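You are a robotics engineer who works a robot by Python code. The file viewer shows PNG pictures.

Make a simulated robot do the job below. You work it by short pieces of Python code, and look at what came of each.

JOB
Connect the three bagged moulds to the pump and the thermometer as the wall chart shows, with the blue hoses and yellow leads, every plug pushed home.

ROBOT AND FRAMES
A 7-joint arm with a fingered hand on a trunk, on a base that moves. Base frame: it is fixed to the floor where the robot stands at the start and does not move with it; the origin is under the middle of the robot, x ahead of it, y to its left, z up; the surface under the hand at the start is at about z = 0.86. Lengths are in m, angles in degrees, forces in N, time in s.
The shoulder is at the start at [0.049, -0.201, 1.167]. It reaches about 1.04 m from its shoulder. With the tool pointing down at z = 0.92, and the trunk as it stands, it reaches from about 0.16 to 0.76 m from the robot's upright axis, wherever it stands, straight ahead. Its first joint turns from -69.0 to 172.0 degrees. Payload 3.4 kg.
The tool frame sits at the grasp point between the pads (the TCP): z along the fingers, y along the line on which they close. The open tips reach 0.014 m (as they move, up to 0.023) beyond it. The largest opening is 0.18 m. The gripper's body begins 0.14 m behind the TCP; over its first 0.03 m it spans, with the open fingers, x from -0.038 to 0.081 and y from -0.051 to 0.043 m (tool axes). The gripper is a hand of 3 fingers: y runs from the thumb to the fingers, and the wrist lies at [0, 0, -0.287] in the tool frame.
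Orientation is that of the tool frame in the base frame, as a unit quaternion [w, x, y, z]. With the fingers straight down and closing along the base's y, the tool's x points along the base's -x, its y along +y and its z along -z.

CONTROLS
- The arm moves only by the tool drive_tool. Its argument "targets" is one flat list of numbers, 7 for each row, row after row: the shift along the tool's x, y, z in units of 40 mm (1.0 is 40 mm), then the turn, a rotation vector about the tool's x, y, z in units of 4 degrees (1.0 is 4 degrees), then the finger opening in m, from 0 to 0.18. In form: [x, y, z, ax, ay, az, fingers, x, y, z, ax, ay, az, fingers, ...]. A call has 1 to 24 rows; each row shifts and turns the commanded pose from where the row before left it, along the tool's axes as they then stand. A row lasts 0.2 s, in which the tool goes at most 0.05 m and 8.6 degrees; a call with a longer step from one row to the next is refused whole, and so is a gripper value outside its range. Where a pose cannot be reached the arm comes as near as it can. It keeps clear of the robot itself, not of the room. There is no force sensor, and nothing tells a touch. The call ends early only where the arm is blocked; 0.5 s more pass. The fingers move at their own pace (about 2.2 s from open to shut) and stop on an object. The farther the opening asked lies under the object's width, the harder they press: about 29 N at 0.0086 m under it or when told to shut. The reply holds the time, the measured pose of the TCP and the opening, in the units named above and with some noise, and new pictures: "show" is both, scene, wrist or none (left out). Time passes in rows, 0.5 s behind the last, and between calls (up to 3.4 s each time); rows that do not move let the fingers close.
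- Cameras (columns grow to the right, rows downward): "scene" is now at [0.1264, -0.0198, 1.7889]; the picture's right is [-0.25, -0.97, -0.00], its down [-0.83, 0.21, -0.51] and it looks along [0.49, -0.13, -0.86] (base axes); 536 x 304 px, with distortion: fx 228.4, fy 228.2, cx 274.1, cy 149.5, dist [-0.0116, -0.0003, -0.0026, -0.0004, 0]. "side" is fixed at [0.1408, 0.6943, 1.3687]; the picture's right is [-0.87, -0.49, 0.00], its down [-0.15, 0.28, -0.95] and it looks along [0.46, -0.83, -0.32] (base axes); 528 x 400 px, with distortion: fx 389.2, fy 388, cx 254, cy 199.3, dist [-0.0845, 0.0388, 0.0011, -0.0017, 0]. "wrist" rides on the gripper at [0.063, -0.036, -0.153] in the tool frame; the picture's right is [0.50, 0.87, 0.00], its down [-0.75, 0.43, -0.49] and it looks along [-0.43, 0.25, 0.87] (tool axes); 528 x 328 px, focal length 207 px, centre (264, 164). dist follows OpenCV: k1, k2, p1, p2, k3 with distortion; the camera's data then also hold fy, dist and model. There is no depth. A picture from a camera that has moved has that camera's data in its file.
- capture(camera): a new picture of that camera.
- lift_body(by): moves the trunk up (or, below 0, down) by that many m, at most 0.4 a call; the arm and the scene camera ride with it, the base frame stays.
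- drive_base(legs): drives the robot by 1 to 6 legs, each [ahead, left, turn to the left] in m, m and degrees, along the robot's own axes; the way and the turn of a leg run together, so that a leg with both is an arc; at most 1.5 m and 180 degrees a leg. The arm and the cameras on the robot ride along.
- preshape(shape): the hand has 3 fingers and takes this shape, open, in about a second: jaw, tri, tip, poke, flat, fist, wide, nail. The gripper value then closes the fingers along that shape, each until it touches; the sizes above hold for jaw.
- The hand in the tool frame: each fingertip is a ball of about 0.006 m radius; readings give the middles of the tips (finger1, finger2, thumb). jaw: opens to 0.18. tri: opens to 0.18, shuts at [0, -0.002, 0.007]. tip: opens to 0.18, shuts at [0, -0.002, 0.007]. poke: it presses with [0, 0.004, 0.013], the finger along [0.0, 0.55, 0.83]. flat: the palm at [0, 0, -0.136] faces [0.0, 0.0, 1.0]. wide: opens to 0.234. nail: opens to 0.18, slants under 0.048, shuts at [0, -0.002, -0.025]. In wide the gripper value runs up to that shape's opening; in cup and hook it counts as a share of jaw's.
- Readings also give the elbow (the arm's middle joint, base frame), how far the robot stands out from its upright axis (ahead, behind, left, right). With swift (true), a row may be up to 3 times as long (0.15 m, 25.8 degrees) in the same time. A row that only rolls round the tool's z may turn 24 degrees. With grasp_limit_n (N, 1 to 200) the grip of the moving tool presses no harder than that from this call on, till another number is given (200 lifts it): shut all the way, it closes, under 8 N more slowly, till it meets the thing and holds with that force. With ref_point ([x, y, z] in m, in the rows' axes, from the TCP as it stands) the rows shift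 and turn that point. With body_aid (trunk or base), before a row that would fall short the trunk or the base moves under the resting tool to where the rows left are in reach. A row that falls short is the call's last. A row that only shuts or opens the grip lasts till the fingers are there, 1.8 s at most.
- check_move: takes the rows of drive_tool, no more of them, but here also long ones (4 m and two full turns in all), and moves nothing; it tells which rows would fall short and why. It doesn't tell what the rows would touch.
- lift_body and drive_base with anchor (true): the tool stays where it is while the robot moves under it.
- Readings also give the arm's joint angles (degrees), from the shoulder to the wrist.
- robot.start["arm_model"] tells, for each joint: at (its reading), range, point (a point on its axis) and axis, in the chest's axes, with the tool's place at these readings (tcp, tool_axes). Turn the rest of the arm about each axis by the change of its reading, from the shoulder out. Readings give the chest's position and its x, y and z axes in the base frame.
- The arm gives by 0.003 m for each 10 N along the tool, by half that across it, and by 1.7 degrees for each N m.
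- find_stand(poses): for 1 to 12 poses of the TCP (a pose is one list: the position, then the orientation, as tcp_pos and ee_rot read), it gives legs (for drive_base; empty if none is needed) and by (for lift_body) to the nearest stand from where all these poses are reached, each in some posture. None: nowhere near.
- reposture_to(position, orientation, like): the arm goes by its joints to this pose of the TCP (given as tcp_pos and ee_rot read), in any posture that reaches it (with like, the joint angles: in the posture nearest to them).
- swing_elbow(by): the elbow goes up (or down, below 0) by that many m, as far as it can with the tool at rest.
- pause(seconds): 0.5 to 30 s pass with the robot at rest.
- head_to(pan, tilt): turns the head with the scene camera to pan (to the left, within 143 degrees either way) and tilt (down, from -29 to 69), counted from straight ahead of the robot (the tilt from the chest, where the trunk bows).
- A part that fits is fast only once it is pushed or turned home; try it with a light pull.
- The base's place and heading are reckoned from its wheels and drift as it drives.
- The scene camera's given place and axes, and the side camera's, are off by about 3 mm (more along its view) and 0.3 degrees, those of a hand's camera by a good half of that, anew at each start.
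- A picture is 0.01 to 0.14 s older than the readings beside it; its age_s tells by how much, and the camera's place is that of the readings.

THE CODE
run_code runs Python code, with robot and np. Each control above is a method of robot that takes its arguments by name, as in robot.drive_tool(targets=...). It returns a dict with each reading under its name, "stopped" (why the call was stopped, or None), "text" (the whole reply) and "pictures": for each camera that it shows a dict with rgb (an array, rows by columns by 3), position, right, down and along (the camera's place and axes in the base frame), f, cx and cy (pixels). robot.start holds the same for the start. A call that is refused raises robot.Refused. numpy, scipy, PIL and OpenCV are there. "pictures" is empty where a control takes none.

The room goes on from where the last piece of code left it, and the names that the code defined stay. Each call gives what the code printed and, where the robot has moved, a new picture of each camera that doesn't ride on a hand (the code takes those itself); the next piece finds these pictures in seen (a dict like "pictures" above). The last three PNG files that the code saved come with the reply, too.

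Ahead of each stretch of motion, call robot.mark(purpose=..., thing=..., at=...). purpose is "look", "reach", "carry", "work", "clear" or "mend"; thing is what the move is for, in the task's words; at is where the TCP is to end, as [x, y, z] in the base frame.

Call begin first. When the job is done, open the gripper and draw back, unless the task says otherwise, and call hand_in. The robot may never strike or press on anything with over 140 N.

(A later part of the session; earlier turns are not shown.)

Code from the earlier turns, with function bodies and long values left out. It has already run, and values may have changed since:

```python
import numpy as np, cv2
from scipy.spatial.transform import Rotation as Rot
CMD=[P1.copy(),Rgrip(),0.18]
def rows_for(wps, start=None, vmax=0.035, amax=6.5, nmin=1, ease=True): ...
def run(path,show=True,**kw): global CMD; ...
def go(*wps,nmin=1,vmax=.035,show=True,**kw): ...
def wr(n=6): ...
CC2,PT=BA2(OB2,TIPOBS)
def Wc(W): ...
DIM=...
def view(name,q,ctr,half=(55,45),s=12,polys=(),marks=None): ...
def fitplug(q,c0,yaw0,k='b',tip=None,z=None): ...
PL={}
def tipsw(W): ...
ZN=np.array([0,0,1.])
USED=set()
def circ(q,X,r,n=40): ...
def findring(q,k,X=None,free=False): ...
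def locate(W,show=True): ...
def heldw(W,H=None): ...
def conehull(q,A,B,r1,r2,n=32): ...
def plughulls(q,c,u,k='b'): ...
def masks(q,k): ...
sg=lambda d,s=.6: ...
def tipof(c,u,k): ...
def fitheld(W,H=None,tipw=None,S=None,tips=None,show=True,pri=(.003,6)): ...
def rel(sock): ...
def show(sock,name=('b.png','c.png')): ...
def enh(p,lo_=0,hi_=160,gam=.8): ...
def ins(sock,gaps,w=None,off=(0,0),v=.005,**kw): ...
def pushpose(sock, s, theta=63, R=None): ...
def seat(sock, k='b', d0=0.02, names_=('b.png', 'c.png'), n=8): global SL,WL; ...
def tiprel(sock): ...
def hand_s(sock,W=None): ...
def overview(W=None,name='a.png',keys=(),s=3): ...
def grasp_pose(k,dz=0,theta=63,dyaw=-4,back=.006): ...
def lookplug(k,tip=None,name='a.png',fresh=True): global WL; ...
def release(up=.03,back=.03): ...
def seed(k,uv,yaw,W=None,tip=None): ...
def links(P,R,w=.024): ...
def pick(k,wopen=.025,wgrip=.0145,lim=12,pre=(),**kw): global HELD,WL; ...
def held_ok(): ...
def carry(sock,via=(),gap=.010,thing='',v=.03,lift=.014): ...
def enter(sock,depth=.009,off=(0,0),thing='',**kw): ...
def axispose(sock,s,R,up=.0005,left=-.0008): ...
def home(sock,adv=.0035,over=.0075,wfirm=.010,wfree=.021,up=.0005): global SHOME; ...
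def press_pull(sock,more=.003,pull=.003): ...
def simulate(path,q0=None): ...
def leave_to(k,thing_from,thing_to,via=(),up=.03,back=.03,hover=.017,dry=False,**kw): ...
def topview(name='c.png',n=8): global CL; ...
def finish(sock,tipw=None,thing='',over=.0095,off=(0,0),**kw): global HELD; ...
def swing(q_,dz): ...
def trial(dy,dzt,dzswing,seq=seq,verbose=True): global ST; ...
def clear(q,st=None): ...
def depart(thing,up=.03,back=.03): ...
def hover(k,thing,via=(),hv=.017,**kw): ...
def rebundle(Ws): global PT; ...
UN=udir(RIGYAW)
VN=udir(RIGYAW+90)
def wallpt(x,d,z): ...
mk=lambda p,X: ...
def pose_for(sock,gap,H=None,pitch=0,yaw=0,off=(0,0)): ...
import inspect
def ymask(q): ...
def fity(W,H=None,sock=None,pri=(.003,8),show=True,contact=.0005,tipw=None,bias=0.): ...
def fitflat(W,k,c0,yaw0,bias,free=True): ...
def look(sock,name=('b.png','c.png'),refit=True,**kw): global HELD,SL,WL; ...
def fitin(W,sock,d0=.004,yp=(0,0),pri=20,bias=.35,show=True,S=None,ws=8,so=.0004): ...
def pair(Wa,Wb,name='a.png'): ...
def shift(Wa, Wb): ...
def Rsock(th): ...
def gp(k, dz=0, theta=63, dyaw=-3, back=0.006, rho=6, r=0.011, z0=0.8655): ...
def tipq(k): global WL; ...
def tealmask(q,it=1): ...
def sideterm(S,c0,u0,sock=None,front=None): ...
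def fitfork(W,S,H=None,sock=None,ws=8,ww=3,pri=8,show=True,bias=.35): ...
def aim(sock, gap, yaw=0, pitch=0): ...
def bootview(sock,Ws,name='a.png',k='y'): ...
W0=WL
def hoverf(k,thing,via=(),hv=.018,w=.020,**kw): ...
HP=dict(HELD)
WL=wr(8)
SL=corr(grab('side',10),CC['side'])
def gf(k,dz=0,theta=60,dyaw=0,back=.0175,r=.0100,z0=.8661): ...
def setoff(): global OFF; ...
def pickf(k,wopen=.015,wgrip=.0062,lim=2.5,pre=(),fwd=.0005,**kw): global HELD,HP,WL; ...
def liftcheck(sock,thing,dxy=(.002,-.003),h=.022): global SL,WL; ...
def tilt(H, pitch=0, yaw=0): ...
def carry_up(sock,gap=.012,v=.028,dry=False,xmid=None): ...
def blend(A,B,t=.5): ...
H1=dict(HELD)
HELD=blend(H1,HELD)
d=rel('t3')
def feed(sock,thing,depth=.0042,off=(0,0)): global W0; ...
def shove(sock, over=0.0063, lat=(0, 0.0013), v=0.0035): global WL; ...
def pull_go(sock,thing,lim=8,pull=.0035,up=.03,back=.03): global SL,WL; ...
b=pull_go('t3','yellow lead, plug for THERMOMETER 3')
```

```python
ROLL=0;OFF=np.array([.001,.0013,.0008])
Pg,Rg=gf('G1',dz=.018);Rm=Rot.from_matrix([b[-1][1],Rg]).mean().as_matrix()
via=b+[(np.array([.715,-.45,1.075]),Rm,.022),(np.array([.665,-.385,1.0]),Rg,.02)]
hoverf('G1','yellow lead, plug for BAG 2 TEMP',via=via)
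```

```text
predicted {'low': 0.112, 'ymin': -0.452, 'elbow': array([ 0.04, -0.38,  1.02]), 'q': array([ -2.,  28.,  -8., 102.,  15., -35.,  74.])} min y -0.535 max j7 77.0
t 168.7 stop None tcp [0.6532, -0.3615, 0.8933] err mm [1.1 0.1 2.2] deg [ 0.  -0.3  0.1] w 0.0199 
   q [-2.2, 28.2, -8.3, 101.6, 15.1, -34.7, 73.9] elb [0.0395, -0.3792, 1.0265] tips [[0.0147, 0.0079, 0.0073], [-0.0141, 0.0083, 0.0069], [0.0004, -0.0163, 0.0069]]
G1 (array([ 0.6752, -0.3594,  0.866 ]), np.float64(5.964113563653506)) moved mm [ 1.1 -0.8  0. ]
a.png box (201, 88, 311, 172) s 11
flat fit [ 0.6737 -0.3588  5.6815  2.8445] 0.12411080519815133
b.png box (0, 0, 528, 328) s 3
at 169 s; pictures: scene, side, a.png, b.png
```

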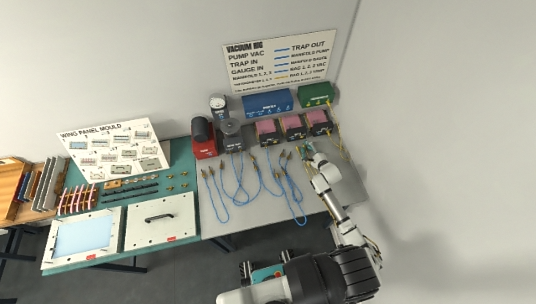

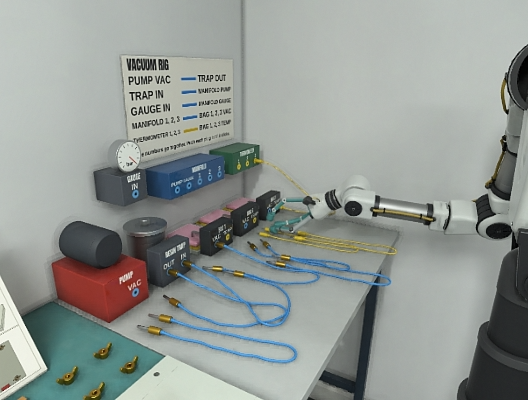

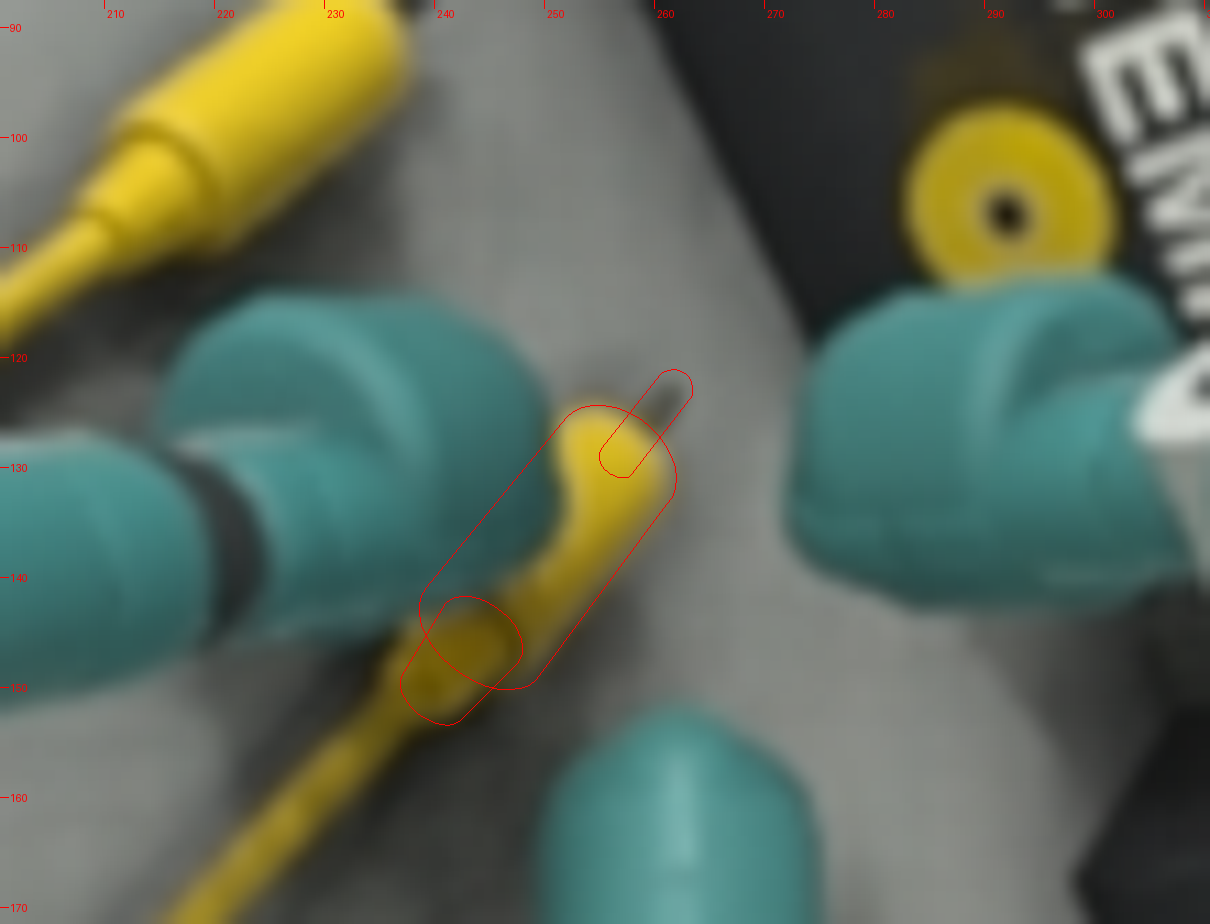

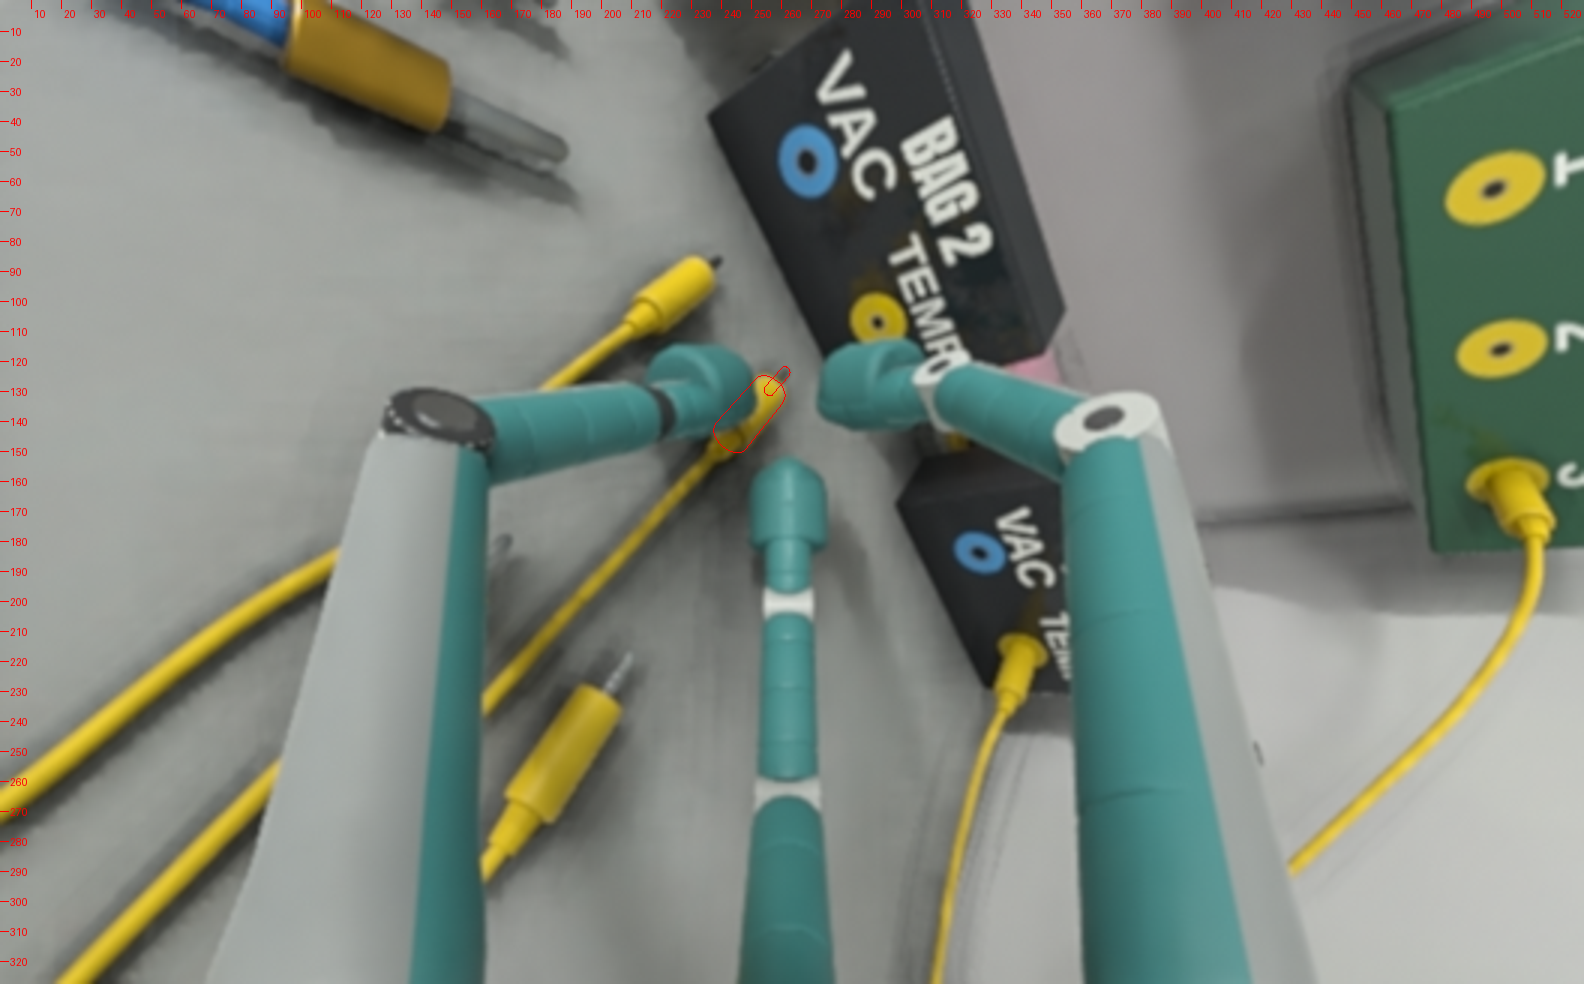

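```python
PL['G1']=(np.array([.674,-.3587,.866]),4.3);setoff()
def carry_low(sock,thing,via=(),gap=.011,pitch=-2.5):
    global HELD
    HELD=tilt(HP,pitch=pitch);Pp,Rp=pose_for(sock,gap);Pp=Pp-OFF*[0,.7,.5];w=CMD[2]
    robot.mark(purpose='carry',thing=thing,at=Pp.tolist())
    path=rows_for([(CMD[0]+[0,0,.006],CMD[1],w,.004)]+list(via)+[(Pp-UN*.006,Rp,w,.012 if not via else .022),(Pp,Rp,w,.006)]);cs=[clear(x) for x in simulate(path)];print(cs[-1],min(c['ymin'] for c in cs))
    run(path);look(sock,refit=False);view('a.png',enh(Wc(WL),0,170),(273,121),(18,15),26)
if pickf('G1'): carry_low('b2t','yellow lead, plug for BAG 2 TEMP')
```

```text
OFF [1.1197 0.3381 1.2013]
t 170.2 stop None tcp [0.6525, -0.3596, 0.877] err mm [0.6 1.  3.3] deg [ 0.  -0.2  0.1] w 0.0141 
   q [-2.1, 26.4, -8.3, 99.2, 14.0, -32.9, 73.3] elb [0.0409, -0.3688, 1.0223] tips [[0.0128, 0.0068, 0.007], [-0.0105, 0.0083, 0.0072], [-0.0004, -0.013, 0.0072]]
t 171.1 stop None tcp [0.6525, -0.3595, 0.8734] err mm [0.6 1.1 0.7] deg [-0.  -0.2 -0. ] w 0.0104 
   q [-2.1, 26.3, -8.4, 99.0, 13.9, -32.7, 73.3] elb [0.0406, -0.3677, 1.0195] tips [[0.0067, 0.0031, 0.0046], [-0.0079, 0.006, 0.006], [-0.0002, -0.0093, 0.0068]]
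rings {'b2v': (0.0, 0.2, 1.01), 'b2t': (-0.0, -0.6, 1.01)}
fit-cmd mm [1.5 1.4 1.2] deg [-0.02 -0.17  0.01]
along [-13.  -17.4 -17.1] left [ 1.7 -8.2  8.9] z [878.  867.6 866.4]
a.png box (225, 100, 305, 170) s 12
held c [ 2.6  2.7 22.3] [0.431 0.249 0.868] hand z 0.8739442510600529
{'low': 0.103, 'ymin': -0.407, 'elbow': array([ 0.05, -0.33,  1.  ]), 'q': array([ -0.,  19.,  -5.,  99.,   4., -36.,  76.])} -0.443
t 172.8 stop None tcp [0.668, -0.3536, 0.8994] err mm [0.7 2.3 1. ] deg [-0.   0.1 -0.1] w 0.0107 
   q [-0.2, 18.6, -5.2, 99.6, 4.3, -35.6, 75.8] elb [0.0526, -0.3222, 1.0032] tips [[0.0063, 0.0035, 0.0052], [-0.0079, 0.006, 0.006], [0.0001, -0.0095, 0.0062]]
rings {'t1': (-0.0, 0.0, 1.01), 't2': (-0.0, 0.0, 1.01), 'b3v': (0.1, -0.1, 1.03), 'b2v': (-0.0, 0.1, 1.02)}
fit-cmd mm [1.4 1.  1.1] deg [-0.01  0.04  0.01]
tip-socket mm: along -9.6 left 0.8 up 0.5 | yaw 0.0 pitch -0.0
b.png box (228, 98, 308, 168) s 14
c.png box (236, 201, 292, 237) s 20
a.png box (255, 106, 291, 136) s 26
at 173 s; pictures: scene, side, b.png, c.png, a.png
```

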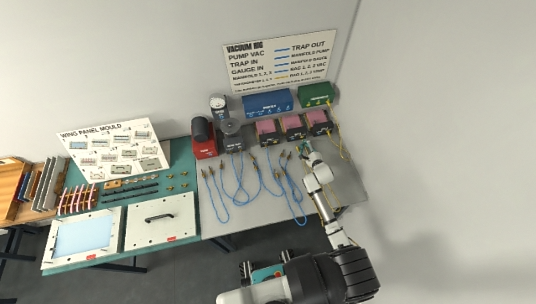

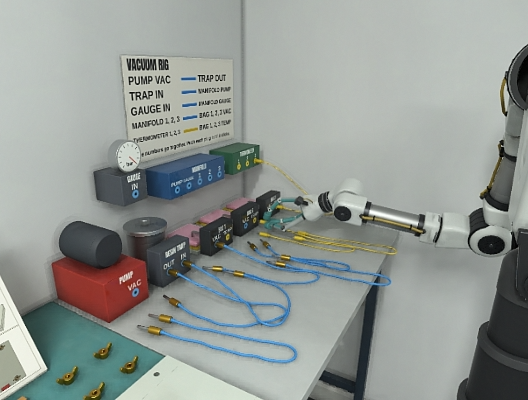

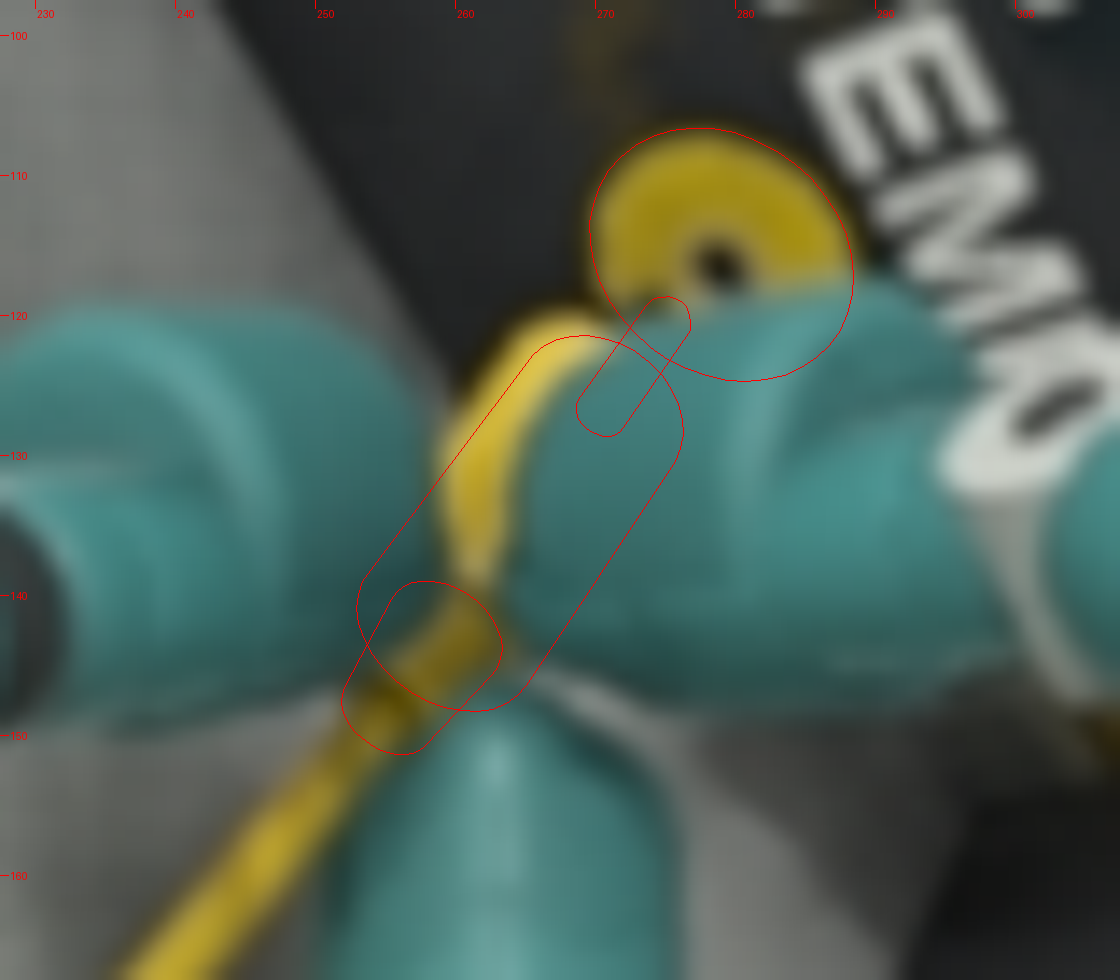

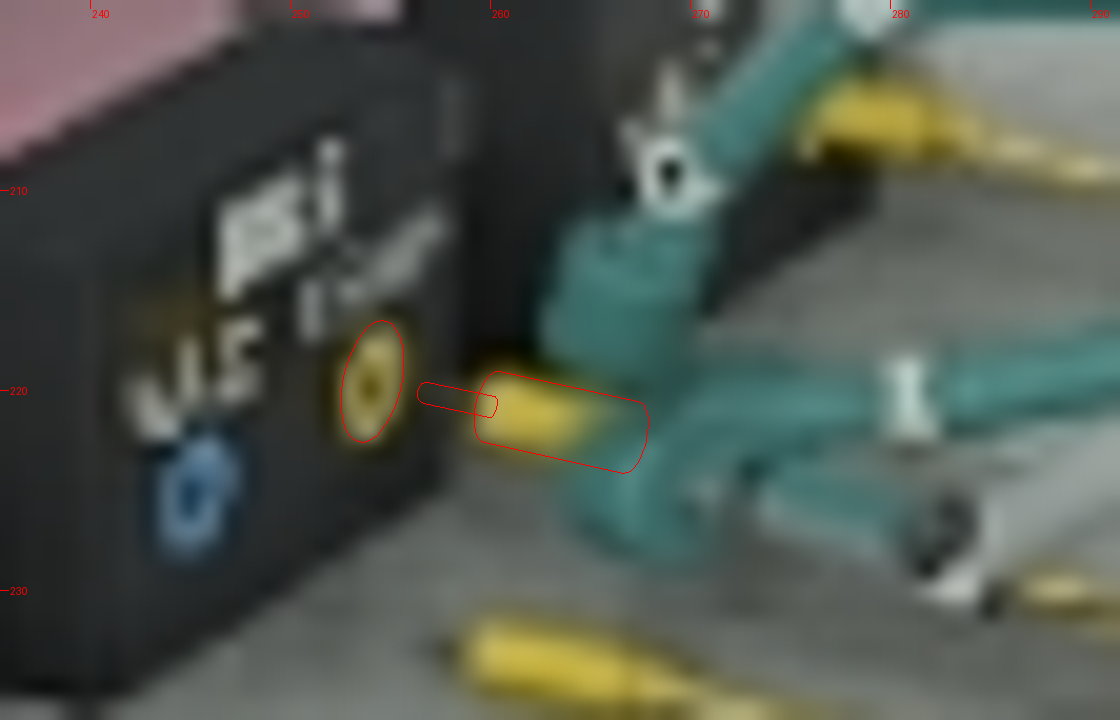

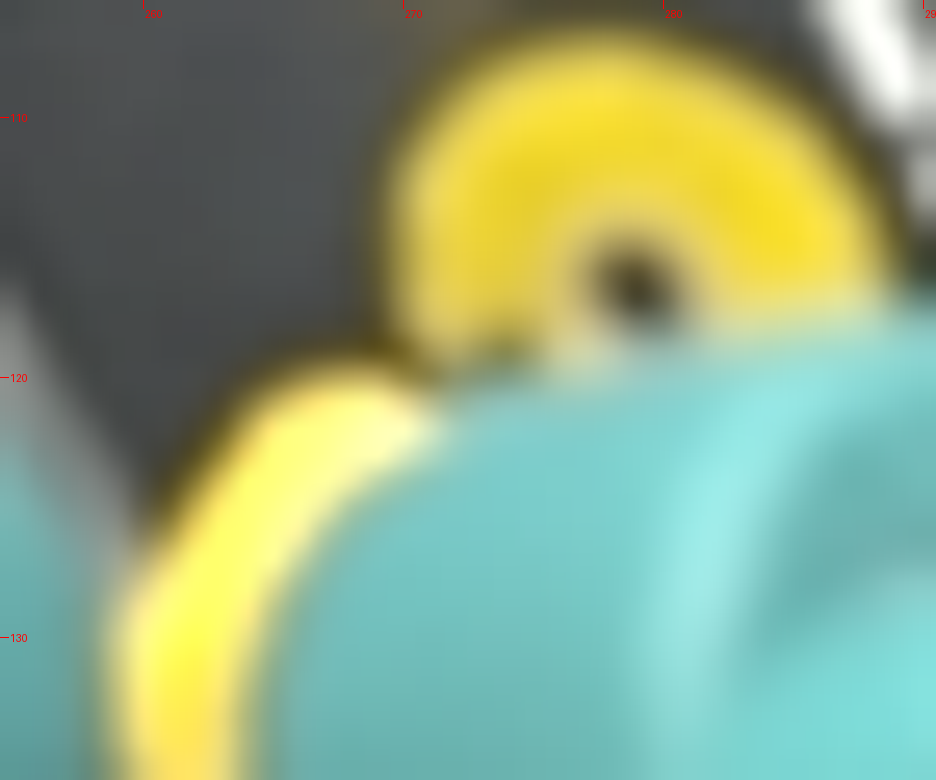

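```python
src=inspect.getsource(fitfork).replace("show=True,bias=.35):","show=True,bias=.35,tipw=None):").replace("st(c,u)*ws if st else []]","st(c,u)*ws if st else [],(pj(q,c+u*(D['L']/2+D['PL']-D['PR']))[0]-tipw)/.45 if tipw is not None else []]")
exec(src);FITFORK_SRC=src
H1=dict(HELD);HELD=fitfork(WL,SL,H1,'b2t',pri=3);rel('b2t');HELD=fitfork(WL,SL,H1,'b2t',pri=3,tipw=np.array([273.6,119.3]));d=rel('b2t')
if np.hypot(d@VN,d[2])<.004: feed('b2t','yellow lead, plug for BAG 2 TEMP',off=(-.0002,0))
```

```text
dx [-0.9  1.3  0.4] [2.7 1.3] tip sd [0.54 0.48 0.71] tool c [ 3.3  0.6 21.5] [0.437 0.199 0.877] tips along [-12.4 -17.4 -16.8] dist [11.3  9.6  7.9]
tip-socket mm: along -10.6 left 4.2 up 1.8 | yaw 2.7 pitch 1.2
dx [-1.1  1.6  0.8] [ 1.6 -0.3] tip sd [0.55 0.38 0.53] tool c [ 3.2  0.6 21.4] [0.407 0.204 0.89 ] tips along [-12.6 -17.1 -16.9] dist [11.1  9.8  7.7]
tip-socket mm: along -10.7 left 3.6 up 1.0 | yaw 1.6 pitch -0.3
t 174.5 stop None tcp [0.6808, -0.3591, 0.8993] err mm [-1.3  0.9  1.9] deg [ 0. -0. -0.] w 0.01 
   q [2.0, 18.8, -5.6, 97.2, 5.2, -35.2, 75.3] elb [0.0669, -0.3209, 1.0048] tips [[0.0063, 0.0035, 0.0052], [-0.0084, 0.0046, 0.0072], [0.0001, -0.0095, 0.0062]]
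rings {'t1': (-0.0, -0.1, 1.0), 't2': (-0.0, -0.0, 1.01), 'b3v': (0.1, -0.1, 1.02), 'b2v': (-0.0, 0.2, 1.02)}
fit-cmd mm [0.3 1.  1.5] deg [-0.03 -0.03  0.01]
tip-socket mm: along 3.1 left -0.2 up 0.4 | yaw 1.6 pitch -0.3
b.png box (228, 98, 308, 168) s 14
c.png box (236, 201, 292, 237) s 20
tips (along,left,up) mm
 [[-36.1  -1.9  11.7]
 [-39.9 -10.2  -0. ]
 [-40.7   6.2   0.7]]
at 174 s; pictures: scene, side, b.png, c.png, a.png
```

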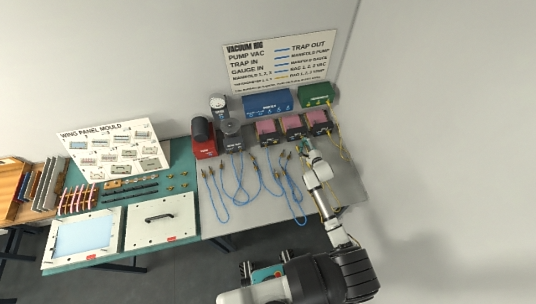

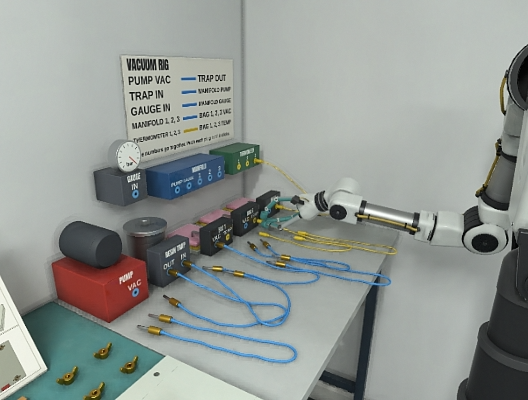

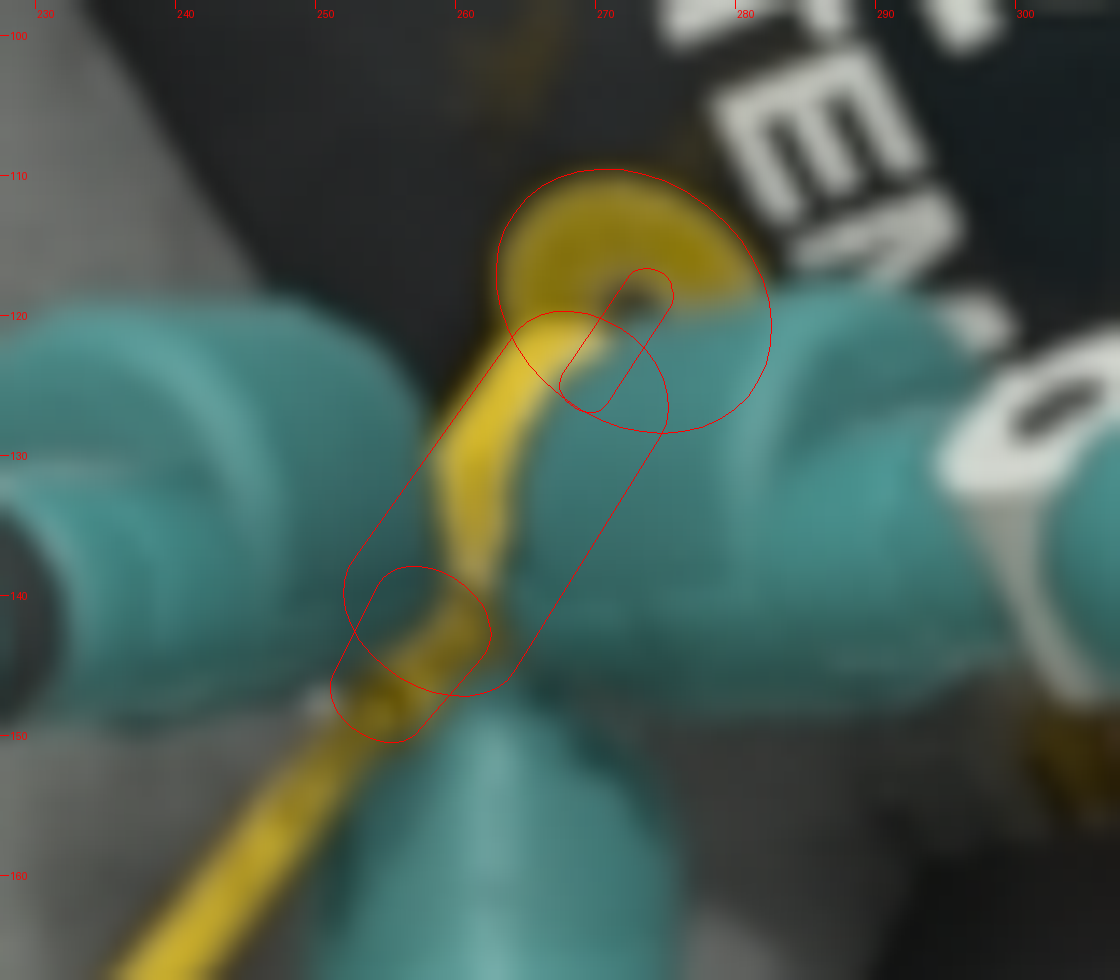

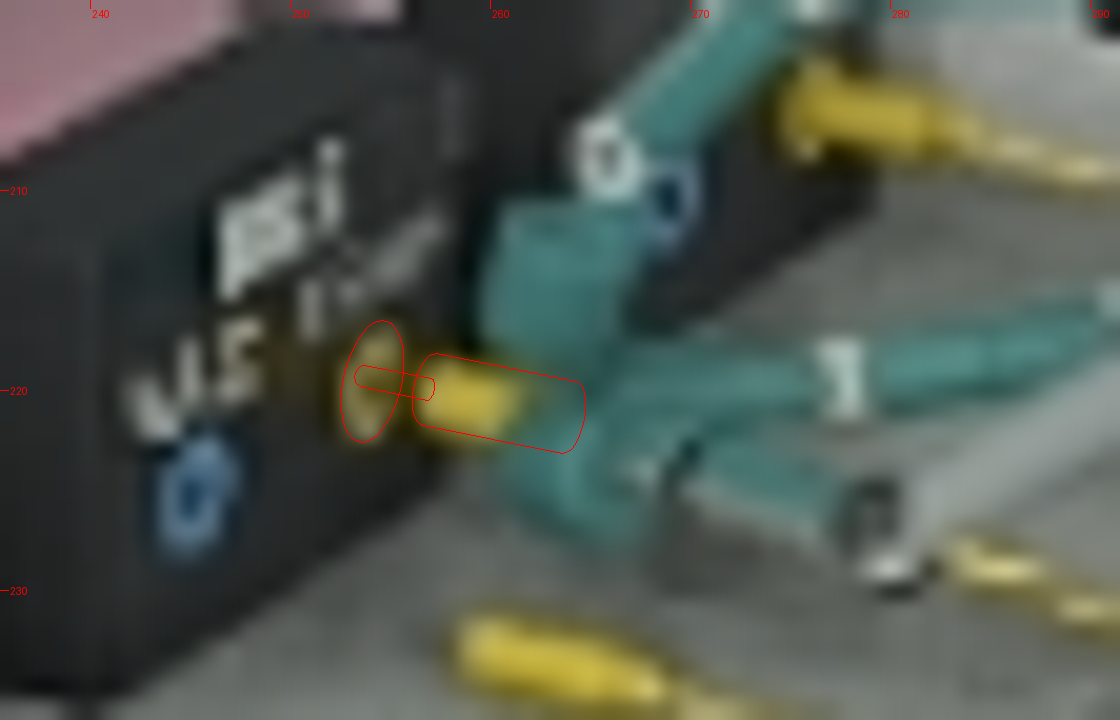

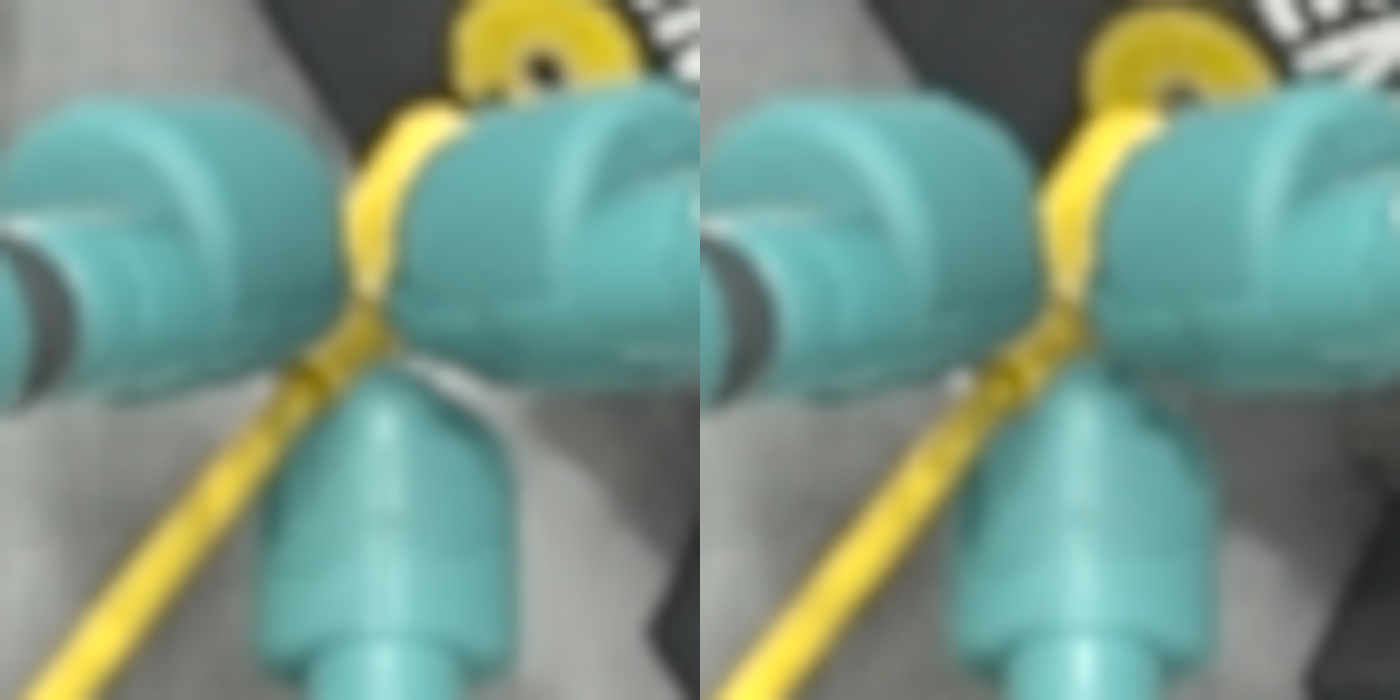

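```python
def athome(sock):
    k=HELD['k'];t=(tipsw(WL)[1:]-PT[sock]).mean(0);g=-(WL['fit'][0]-CMD[0])@UN
    return t@UN>-.0295 and g>.0045
shove('b2t',lat=(-.0005,.001))
if athome('b2t'): b=pull_go('b2t','yellow lead, plug for BAG 2 TEMP',pull=.005)
topview('c.png')
```

```text
t 176.2 stop None tcp [0.6951, -0.3582, 0.8986] err mm [-6.1  1.5  0.7] deg [0.  0.4 0. ] w 0.0113 
   q [4.5, 18.7, -6.3, 94.6, 5.7, -35.4, 74.8] elb [0.0814, -0.3202, 1.0072] tips [[0.0063, 0.0035, 0.0052], [-0.0088, 0.0054, 0.0063], [-0.0003, -0.0098, 0.0072]]
rings {'t1': (0.0, -0.0, 1.0), 't2': (0.0, 0.0, 1.0), 'b3v': (0.0, -0.1, 1.02), 'b2v': (0.0, 0.2, 1.02)}
fit-cmd mm [-5.4  1.4  1. ] deg [-0.02  0.36  0.07]
tips (along,left,up) mm
 [[-22.7  -1.   11.6]
 [-27.3 -10.2   0.4]
 [-26.7   7.2  -0.3]]
advance 19.1, arm gives 5.4
t.png box (231, 117, 281, 167) s 14
pull: hand moved -2.7, arm gives 2.3
depth 13.6 yaw 0.3 pitch -0.3 off [-0.3  0.6] sd [0.7 0.4 0.5] rms 0.113
b.png box (224, 97, 304, 167) s 14
c.png box (240, 203, 296, 239) s 20
t.png box (232, 115, 282, 165) s 14
t.png box (232, 114, 282, 164) s 14
at 179 s; pictures: scene, side, t.png, a.png, c.png
```

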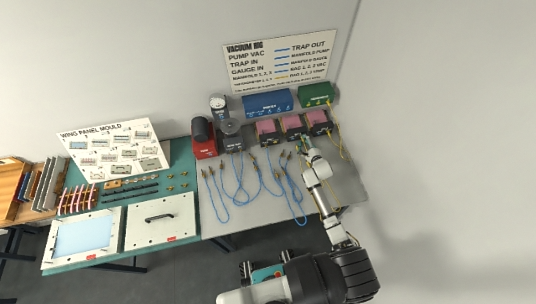

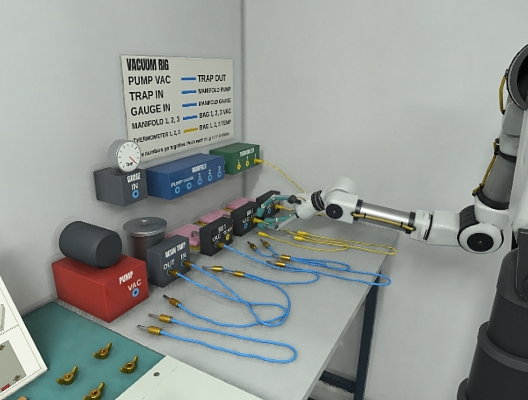

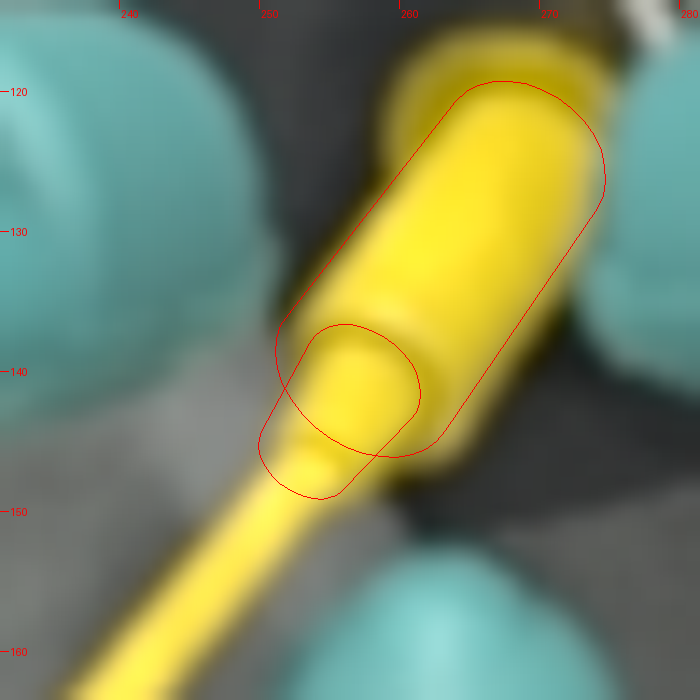

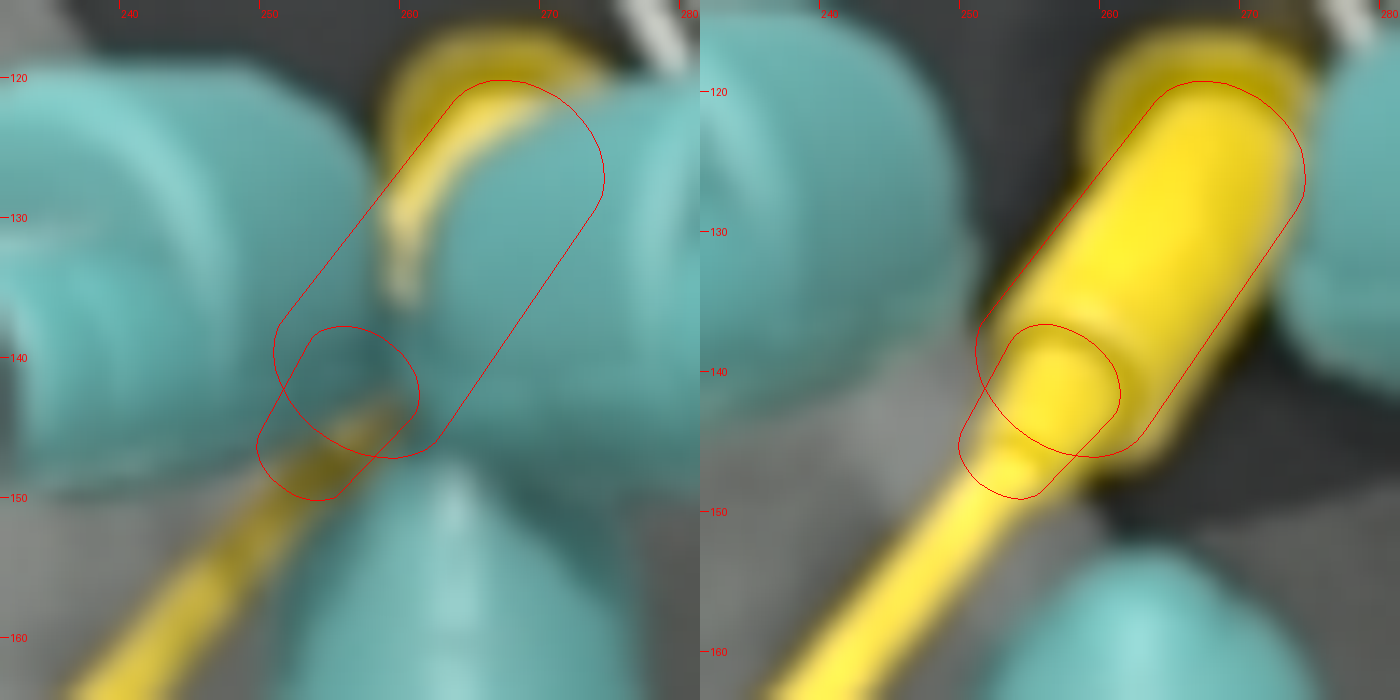

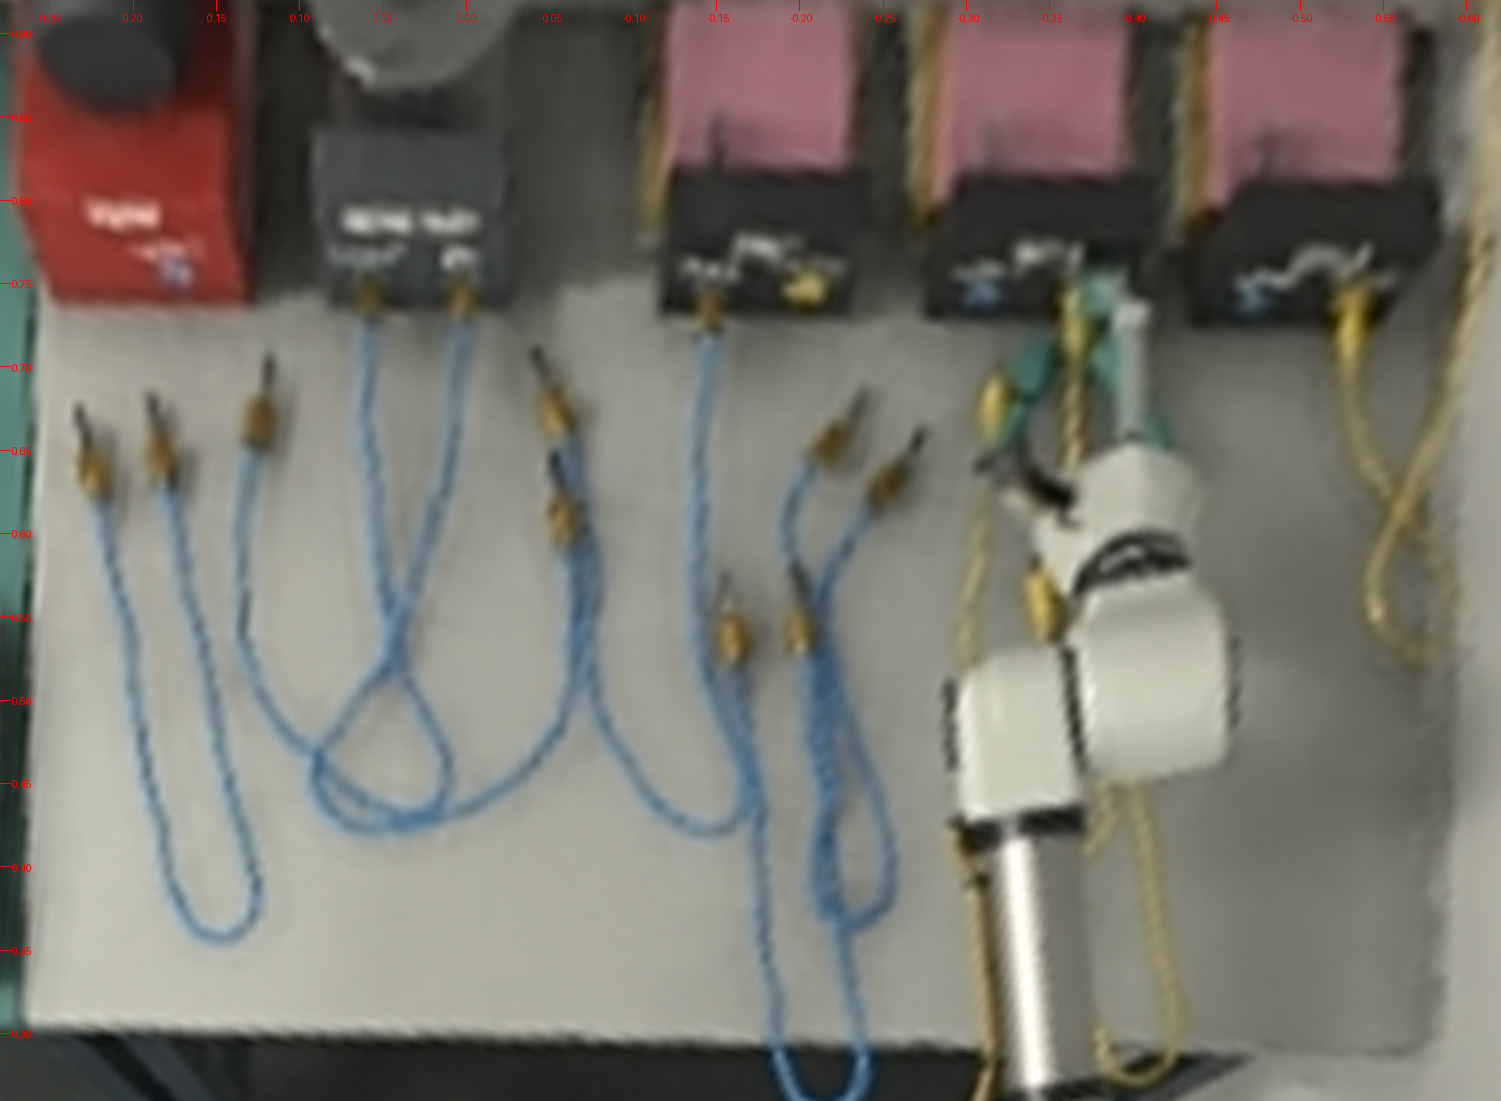

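```python
PL['F1']=(np.array([.628,-.2505,.8671]),-34.);PL['F0']=(np.array([.654,-.219,.8671]),-34.)
BK=dict(back=.0186,z0=.8670,r=.0102)
hoverf('F1','blue hose, plug for BAG 3 VAC',via=b,w=.024,hv=.02,theta=59,**BK)
```

```text
predicted {'low': 0.082, 'ymin': -0.164, 'elbow': array([ 0.05, -0.05,  1.02]), 'q': array([ -0., -24.,   1.,  93., -64., -45., 108.])} min y -0.41 max j7 108.0
t 182.1 stop None tcp [0.6099, -0.2373, 0.8953] err mm [1.2 1.3 1.5] deg [-0.2 -0.1  0.1] w 0.0237 
   q [0.2, -8.4, -13.6, 94.0, -56.1, -57.8, 118.9] elb [0.0509, -0.1383, 0.989] tips [[0.0163, 0.0085, 0.0076], [-0.0162, 0.0089, 0.0071], [0.0, -0.0187, 0.0073]]
F1 (array([ 0.6259, -0.2502,  0.8671]), np.float64(-37.40065139418262)) moved mm [-2.1  0.3  0. ]
a.png box (201, 92, 311, 176) s 11
b.png box (0, 0, 528, 328) s 3
at 182 s; pictures: scene, side, a.png, b.png
```

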